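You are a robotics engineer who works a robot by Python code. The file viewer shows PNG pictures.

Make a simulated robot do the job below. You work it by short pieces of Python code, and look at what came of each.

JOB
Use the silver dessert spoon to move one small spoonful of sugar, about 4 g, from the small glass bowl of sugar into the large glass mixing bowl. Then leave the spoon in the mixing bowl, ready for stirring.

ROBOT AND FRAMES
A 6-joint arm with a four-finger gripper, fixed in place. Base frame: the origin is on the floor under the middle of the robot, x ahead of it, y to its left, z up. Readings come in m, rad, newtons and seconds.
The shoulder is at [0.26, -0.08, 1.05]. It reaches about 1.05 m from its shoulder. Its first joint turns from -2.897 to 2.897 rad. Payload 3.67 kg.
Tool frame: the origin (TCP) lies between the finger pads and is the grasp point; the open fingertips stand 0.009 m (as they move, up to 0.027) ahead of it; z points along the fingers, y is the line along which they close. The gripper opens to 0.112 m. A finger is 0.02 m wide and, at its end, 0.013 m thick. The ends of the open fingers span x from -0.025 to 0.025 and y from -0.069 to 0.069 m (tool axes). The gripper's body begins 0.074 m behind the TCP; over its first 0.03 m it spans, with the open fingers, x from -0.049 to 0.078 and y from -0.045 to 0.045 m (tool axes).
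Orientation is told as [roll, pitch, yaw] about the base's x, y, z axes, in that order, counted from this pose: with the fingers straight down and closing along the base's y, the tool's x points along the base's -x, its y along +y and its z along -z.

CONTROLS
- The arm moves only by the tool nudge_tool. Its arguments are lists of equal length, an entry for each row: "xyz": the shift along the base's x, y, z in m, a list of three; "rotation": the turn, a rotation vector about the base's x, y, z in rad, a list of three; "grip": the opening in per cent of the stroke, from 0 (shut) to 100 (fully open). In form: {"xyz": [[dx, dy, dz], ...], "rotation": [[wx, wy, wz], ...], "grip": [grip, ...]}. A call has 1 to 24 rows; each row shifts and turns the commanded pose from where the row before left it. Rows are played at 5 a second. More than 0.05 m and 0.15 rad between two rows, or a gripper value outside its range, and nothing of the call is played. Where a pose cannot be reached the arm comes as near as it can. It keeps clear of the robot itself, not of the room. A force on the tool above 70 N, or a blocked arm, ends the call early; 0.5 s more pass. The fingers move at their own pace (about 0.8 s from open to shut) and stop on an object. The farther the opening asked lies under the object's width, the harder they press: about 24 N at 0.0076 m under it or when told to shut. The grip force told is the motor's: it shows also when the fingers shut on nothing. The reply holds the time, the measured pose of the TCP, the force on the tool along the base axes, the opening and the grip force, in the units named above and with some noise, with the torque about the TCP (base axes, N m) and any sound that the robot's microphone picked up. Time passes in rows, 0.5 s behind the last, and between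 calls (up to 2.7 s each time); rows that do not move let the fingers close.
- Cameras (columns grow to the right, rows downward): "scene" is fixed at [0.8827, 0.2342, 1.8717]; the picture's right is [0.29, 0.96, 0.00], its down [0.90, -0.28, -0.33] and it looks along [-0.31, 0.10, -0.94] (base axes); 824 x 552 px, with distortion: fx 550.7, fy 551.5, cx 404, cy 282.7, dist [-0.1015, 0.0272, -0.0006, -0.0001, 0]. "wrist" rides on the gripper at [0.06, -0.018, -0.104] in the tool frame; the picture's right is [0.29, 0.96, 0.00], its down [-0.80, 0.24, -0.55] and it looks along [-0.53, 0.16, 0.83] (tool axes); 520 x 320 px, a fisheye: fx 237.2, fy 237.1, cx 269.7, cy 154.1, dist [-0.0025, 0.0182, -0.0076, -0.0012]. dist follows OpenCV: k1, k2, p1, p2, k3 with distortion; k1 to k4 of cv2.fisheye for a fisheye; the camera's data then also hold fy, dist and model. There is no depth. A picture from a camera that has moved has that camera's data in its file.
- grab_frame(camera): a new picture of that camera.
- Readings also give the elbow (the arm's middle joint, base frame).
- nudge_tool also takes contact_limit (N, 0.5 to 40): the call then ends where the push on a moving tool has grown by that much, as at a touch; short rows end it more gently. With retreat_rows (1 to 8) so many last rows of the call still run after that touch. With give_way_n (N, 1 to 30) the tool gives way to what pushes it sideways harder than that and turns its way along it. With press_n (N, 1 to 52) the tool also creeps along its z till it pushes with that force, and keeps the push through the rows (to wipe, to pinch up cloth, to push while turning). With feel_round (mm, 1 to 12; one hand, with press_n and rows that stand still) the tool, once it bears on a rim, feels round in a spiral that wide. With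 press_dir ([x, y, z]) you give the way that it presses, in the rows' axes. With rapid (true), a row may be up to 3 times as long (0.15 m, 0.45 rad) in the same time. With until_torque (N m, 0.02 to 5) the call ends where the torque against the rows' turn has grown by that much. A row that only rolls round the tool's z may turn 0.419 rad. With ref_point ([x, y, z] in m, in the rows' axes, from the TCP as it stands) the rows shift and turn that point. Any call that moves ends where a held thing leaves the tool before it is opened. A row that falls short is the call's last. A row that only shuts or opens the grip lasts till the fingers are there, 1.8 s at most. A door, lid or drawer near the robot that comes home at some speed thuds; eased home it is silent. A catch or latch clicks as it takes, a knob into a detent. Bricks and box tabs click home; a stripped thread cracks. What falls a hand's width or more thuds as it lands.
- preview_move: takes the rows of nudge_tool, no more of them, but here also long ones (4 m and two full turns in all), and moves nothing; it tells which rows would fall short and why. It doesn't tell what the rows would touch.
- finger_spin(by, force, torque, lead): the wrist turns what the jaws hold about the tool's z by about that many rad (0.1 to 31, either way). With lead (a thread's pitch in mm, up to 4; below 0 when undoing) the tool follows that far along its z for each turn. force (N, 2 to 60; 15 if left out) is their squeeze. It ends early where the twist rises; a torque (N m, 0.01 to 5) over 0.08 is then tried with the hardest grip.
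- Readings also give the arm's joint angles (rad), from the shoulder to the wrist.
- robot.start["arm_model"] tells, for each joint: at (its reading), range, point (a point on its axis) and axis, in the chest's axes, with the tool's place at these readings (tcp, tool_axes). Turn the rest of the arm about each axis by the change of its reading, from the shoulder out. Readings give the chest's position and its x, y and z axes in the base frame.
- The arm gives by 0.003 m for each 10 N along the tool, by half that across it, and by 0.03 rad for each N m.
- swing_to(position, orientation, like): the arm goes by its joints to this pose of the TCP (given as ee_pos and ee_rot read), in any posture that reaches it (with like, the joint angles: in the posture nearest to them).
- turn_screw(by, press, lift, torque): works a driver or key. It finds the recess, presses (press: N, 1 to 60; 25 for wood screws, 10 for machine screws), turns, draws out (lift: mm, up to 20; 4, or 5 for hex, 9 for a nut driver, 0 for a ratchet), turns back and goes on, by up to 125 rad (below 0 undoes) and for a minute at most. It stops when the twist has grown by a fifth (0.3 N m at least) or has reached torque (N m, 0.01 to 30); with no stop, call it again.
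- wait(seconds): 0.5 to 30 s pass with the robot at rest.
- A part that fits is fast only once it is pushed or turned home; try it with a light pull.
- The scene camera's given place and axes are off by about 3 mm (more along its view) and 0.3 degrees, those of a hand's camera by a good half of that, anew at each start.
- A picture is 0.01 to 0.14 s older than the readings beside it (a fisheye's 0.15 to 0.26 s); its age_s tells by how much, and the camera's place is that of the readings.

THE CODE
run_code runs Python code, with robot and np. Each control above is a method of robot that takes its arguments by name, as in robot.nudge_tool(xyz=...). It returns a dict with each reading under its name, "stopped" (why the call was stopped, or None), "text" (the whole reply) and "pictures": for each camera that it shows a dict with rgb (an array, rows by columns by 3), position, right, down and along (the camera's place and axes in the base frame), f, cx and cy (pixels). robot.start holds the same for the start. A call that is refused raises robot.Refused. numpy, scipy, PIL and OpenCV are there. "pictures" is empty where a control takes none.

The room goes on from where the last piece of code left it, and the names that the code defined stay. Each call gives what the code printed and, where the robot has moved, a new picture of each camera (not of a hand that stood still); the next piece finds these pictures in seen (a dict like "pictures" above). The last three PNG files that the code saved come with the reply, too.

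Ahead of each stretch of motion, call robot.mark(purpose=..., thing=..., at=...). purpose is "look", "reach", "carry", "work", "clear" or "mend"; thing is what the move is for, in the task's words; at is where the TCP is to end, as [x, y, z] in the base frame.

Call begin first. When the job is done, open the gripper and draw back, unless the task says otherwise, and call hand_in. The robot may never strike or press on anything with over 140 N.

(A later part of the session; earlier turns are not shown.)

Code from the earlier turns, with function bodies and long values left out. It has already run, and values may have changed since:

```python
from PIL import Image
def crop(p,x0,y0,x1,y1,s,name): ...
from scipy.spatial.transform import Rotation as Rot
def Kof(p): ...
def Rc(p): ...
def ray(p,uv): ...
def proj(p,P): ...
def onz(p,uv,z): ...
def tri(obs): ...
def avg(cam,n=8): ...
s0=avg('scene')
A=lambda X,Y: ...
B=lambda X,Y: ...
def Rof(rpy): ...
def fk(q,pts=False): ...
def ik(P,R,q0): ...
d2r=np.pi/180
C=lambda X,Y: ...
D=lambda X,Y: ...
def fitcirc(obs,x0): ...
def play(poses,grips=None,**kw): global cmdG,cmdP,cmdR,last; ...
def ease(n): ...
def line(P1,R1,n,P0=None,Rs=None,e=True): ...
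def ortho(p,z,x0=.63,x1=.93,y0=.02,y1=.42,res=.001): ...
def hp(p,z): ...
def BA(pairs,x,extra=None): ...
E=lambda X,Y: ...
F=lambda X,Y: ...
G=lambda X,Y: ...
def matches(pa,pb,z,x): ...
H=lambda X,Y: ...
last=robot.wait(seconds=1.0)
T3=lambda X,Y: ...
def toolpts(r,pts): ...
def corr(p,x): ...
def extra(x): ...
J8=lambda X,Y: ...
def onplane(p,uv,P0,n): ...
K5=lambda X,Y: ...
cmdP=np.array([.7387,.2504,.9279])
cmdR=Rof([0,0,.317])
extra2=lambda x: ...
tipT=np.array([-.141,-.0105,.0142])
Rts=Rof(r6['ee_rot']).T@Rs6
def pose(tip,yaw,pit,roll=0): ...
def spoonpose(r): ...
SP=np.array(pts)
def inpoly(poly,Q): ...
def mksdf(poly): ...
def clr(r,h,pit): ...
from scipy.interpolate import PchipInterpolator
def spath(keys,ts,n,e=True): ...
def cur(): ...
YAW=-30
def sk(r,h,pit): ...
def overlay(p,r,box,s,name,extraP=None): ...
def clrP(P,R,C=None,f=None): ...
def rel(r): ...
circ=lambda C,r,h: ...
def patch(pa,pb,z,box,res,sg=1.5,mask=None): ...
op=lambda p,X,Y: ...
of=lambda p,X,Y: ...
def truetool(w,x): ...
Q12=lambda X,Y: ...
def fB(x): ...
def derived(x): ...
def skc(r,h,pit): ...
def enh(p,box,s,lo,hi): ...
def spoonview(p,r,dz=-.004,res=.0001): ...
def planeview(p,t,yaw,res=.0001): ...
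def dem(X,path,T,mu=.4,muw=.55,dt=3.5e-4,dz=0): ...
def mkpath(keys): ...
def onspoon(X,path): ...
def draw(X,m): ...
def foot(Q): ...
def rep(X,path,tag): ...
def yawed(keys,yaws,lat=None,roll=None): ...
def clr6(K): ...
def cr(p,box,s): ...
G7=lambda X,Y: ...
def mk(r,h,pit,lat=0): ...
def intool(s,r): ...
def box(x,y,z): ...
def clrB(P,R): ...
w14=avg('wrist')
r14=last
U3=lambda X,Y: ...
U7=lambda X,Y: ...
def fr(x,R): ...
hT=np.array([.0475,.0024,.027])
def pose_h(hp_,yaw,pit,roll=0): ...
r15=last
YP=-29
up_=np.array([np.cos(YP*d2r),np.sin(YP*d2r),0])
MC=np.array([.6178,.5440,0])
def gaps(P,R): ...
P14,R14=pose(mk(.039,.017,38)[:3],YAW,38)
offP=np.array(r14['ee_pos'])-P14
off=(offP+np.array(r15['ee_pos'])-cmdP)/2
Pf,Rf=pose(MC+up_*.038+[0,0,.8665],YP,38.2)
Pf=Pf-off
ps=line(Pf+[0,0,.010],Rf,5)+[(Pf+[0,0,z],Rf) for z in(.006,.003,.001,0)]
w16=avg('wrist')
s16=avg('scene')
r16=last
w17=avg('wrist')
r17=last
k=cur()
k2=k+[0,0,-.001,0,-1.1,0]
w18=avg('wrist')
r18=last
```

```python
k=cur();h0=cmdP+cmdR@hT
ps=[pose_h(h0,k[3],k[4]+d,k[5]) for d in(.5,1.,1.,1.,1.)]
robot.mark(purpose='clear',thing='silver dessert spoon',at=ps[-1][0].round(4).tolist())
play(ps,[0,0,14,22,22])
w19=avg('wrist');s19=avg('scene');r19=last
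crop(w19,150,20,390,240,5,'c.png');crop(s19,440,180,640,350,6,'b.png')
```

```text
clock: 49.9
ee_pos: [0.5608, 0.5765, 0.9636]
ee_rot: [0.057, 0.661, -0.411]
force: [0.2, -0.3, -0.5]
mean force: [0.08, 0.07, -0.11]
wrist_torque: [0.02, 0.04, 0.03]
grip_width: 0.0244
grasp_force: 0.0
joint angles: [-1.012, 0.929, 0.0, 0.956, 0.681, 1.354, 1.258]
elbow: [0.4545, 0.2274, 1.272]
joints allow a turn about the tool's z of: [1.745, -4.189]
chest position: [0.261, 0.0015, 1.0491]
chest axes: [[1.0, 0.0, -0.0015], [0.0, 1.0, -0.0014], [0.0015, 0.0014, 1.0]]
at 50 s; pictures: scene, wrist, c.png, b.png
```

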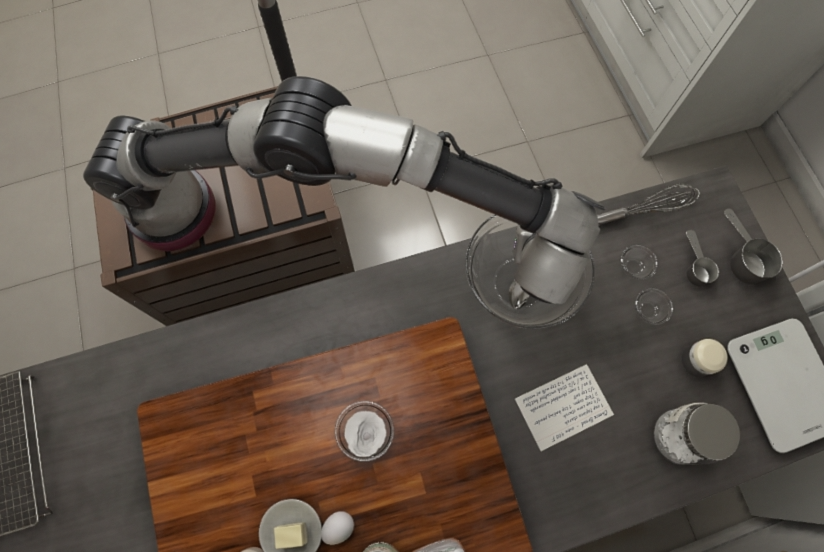

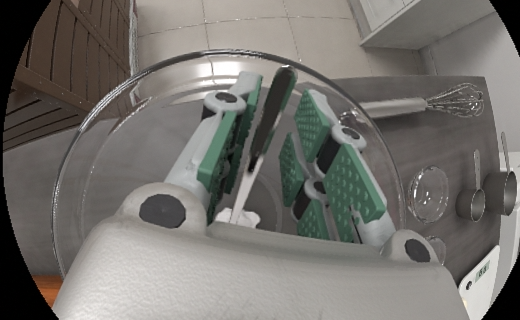

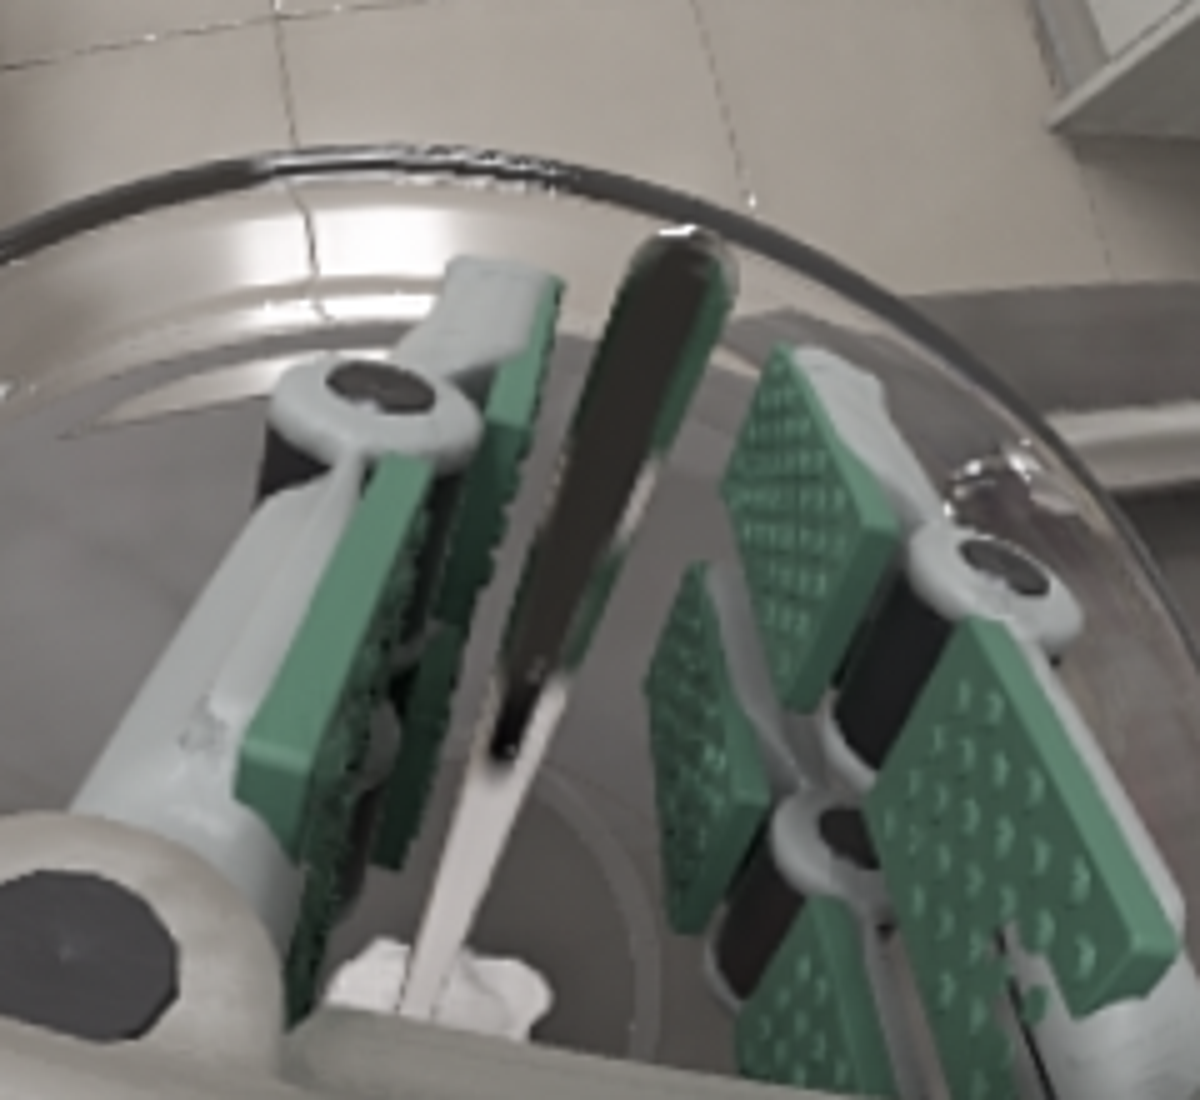

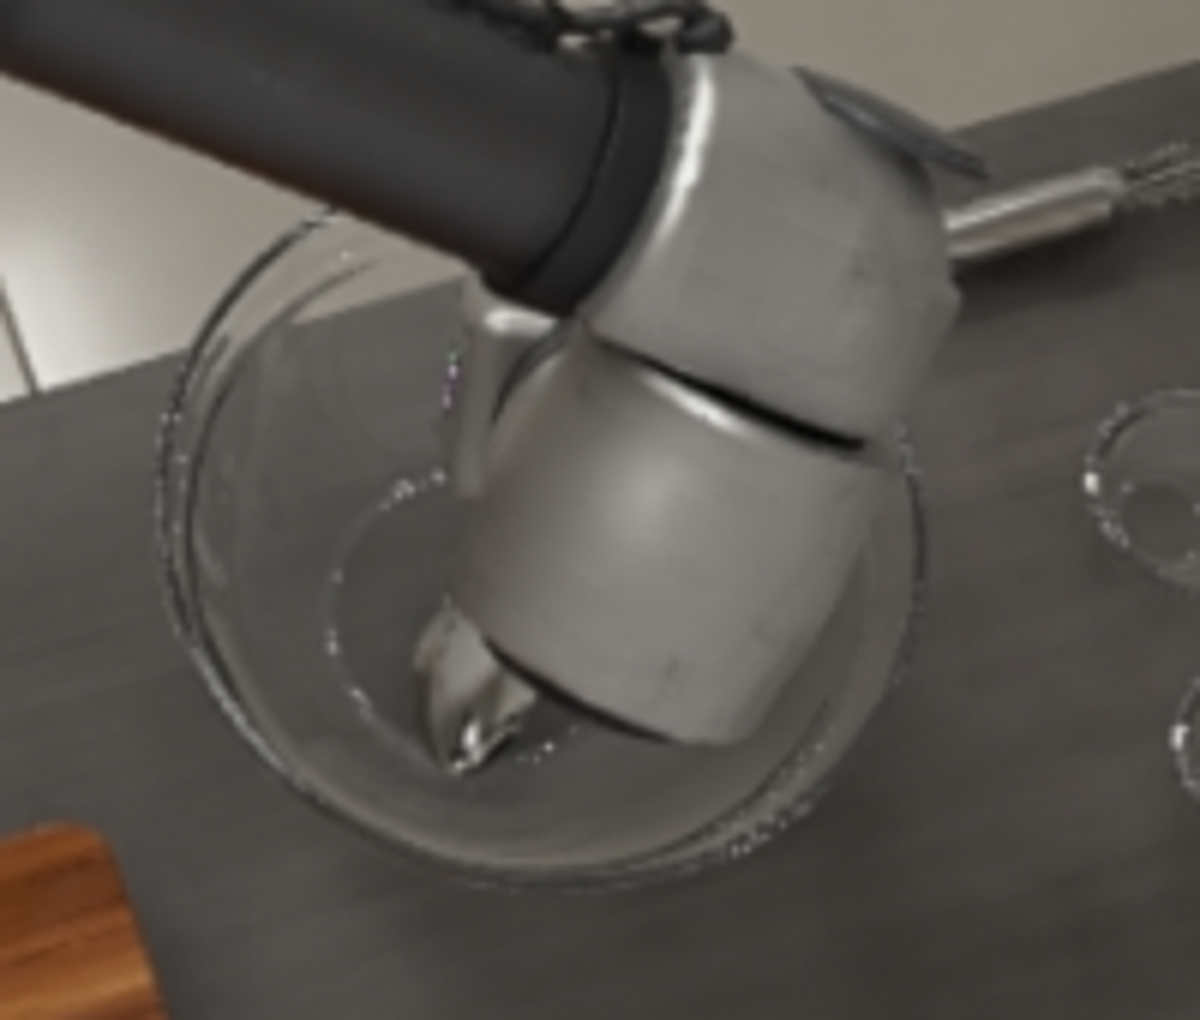

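```python
P0,Ra=cmdP.copy(),cmdR.copy();Pe=np.array([.49,.52,1.12]);Re=Rof([0,.05,-.3])
f=PchipInterpolator([0,.2,.55,1],[P0,P0-Ra[:,2]*.03+[0,0,.01],P0+[-.005,-.035,.105],Pe]);w_=Rot.from_matrix(Re@Ra.T).as_rotvec()
tt=ease(12);ps=[(f(t),Rot.from_rotvec(w_*max(0,(t-.1)/.9)).as_matrix()@Ra) for t in tt]
gs_=[float(np.interp(t,[.25,.9],[22,100])) for t in tt]
robot.mark(purpose='clear',thing='silver dessert spoon',at=Pe.tolist())
play(ps,gs_)
w20=avg('wrist',16);s20=avg('scene',16);r20=last
crop(s20,440,180,640,350,6,'a.png');crop(w20,170,50,390,230,5,'b.png')
d=np.abs(s20['rgb'].astype(int)-s0['rgb']).max(2);Image.fromarray(np.clip(d*4,0,255).astype('uint8')).resize((1236,828)).save('c.png')
```

```text
clock: 52.7
ee_pos: [0.4874, 0.5211, 1.1195]
ee_rot: [0.0, 0.05, -0.295]
force: [-0.3, -1.1, 0.1]
wrist_torque: [0.0, 0.01, -0.02]
grip_width: 0.1118
grasp_force: 0.0
joint angles: [-1.3, 0.565, 0.0, 1.18, 0.049, 1.395, 1.587]
elbow: [0.3316, 0.1731, 1.3873]
joints allow a turn about the tool's z of: [1.396, -4.538]
chest position: [0.2607, 0.0013, 1.0492]
chest axes: [[1.0, 0.0, -0.0012], [0.0, 1.0, -0.0012], [0.0012, 0.0012, 1.0]]
at 53 s; pictures: scene, wrist, a.png, b.png, c.png
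```

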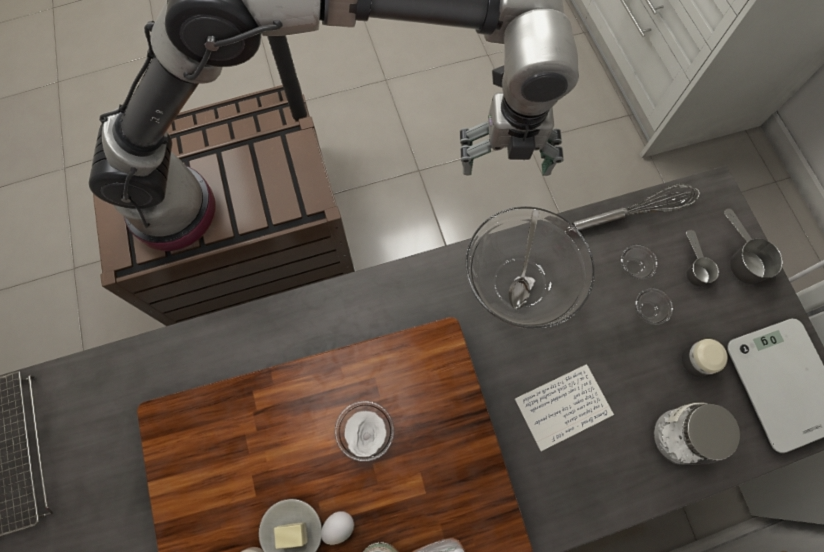

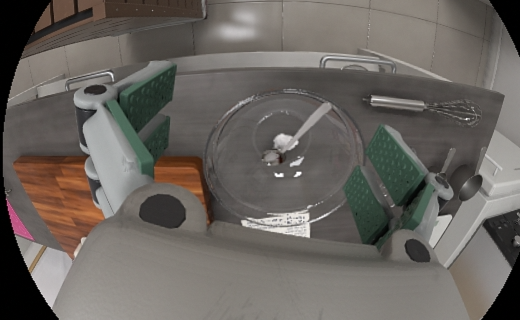

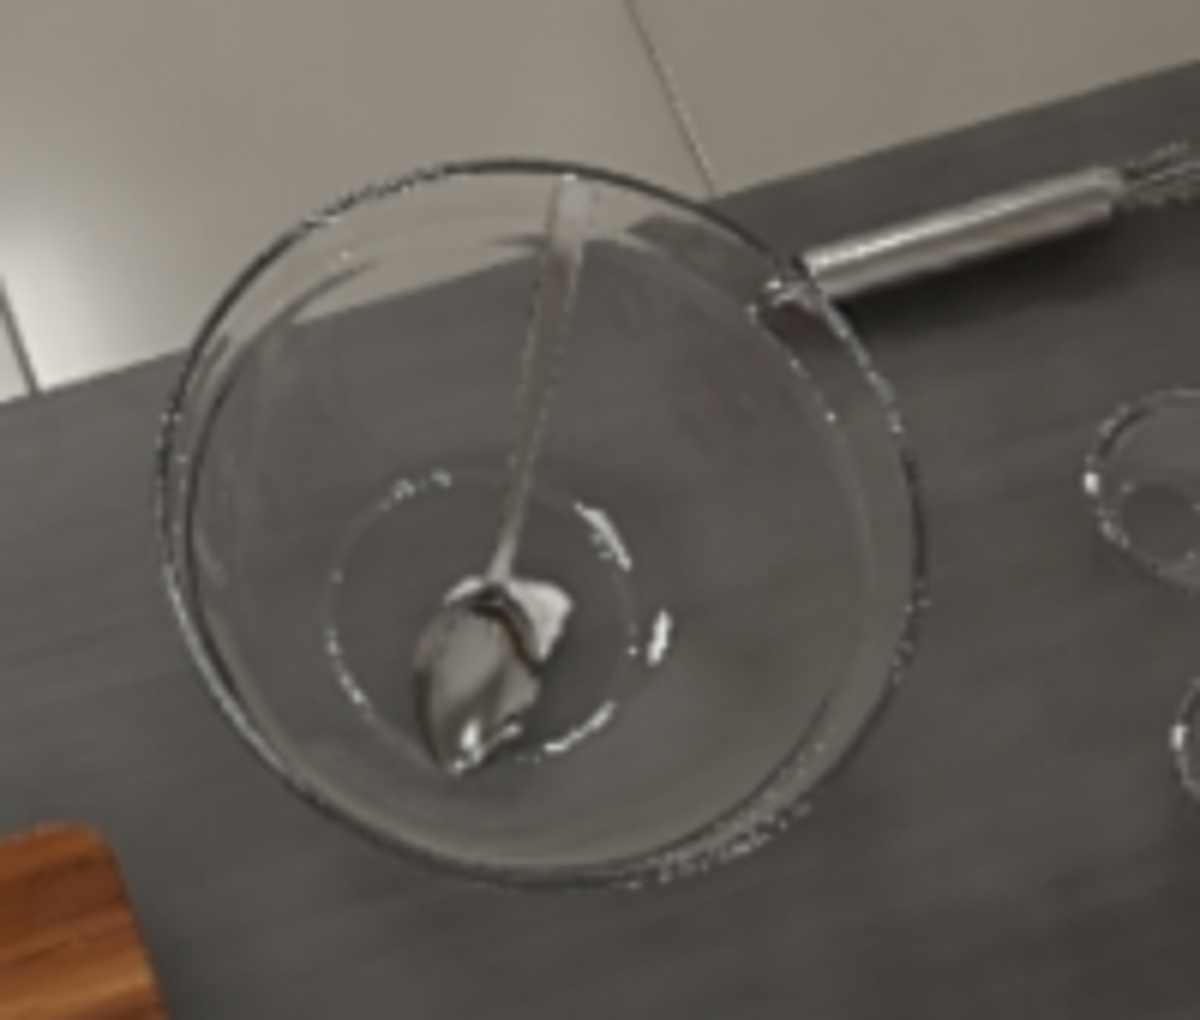

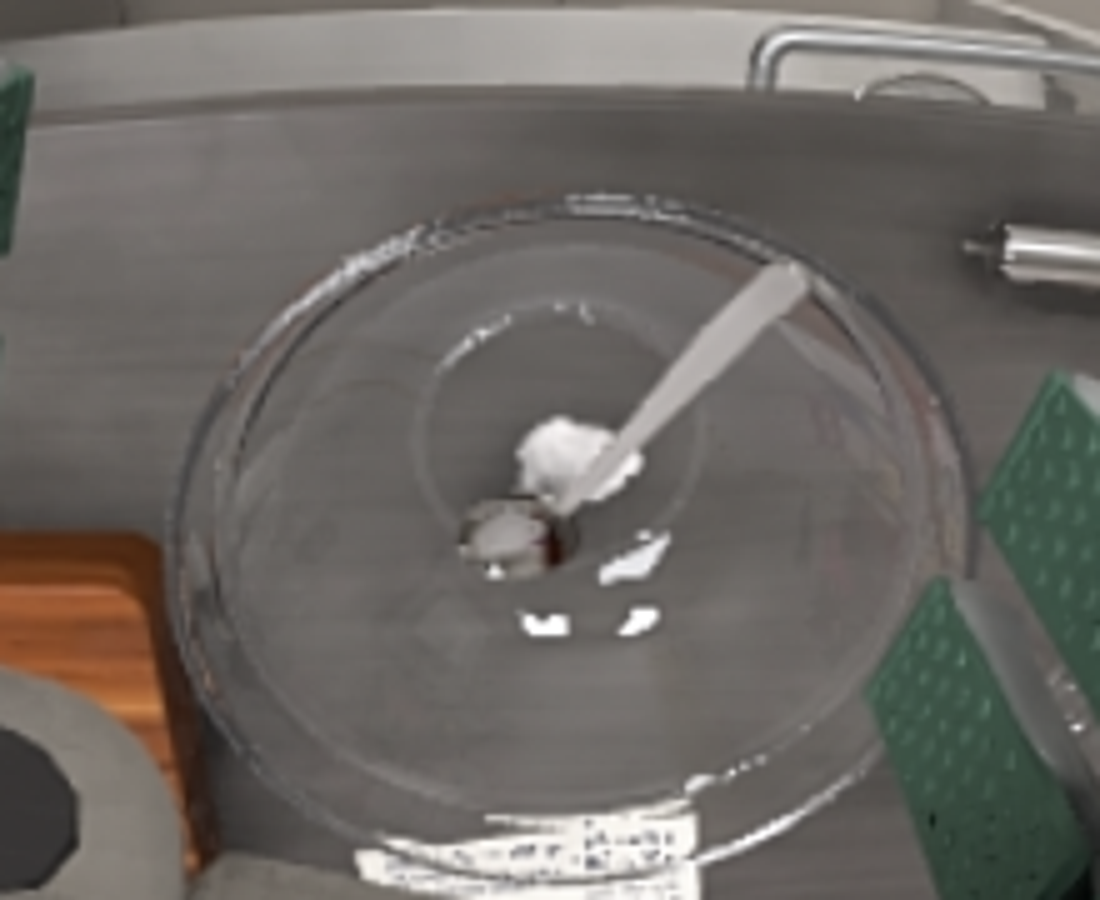

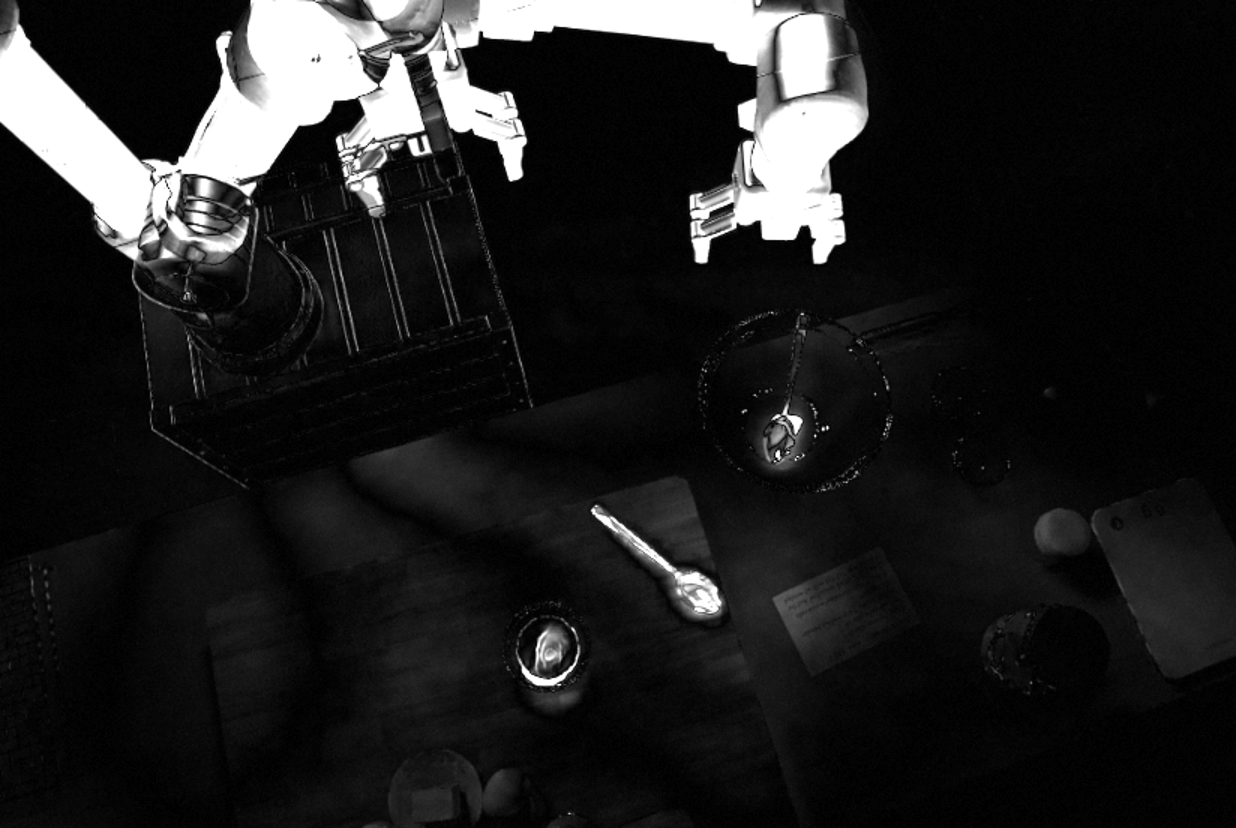

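Request:
hand_in()

```text
Handed in.
```

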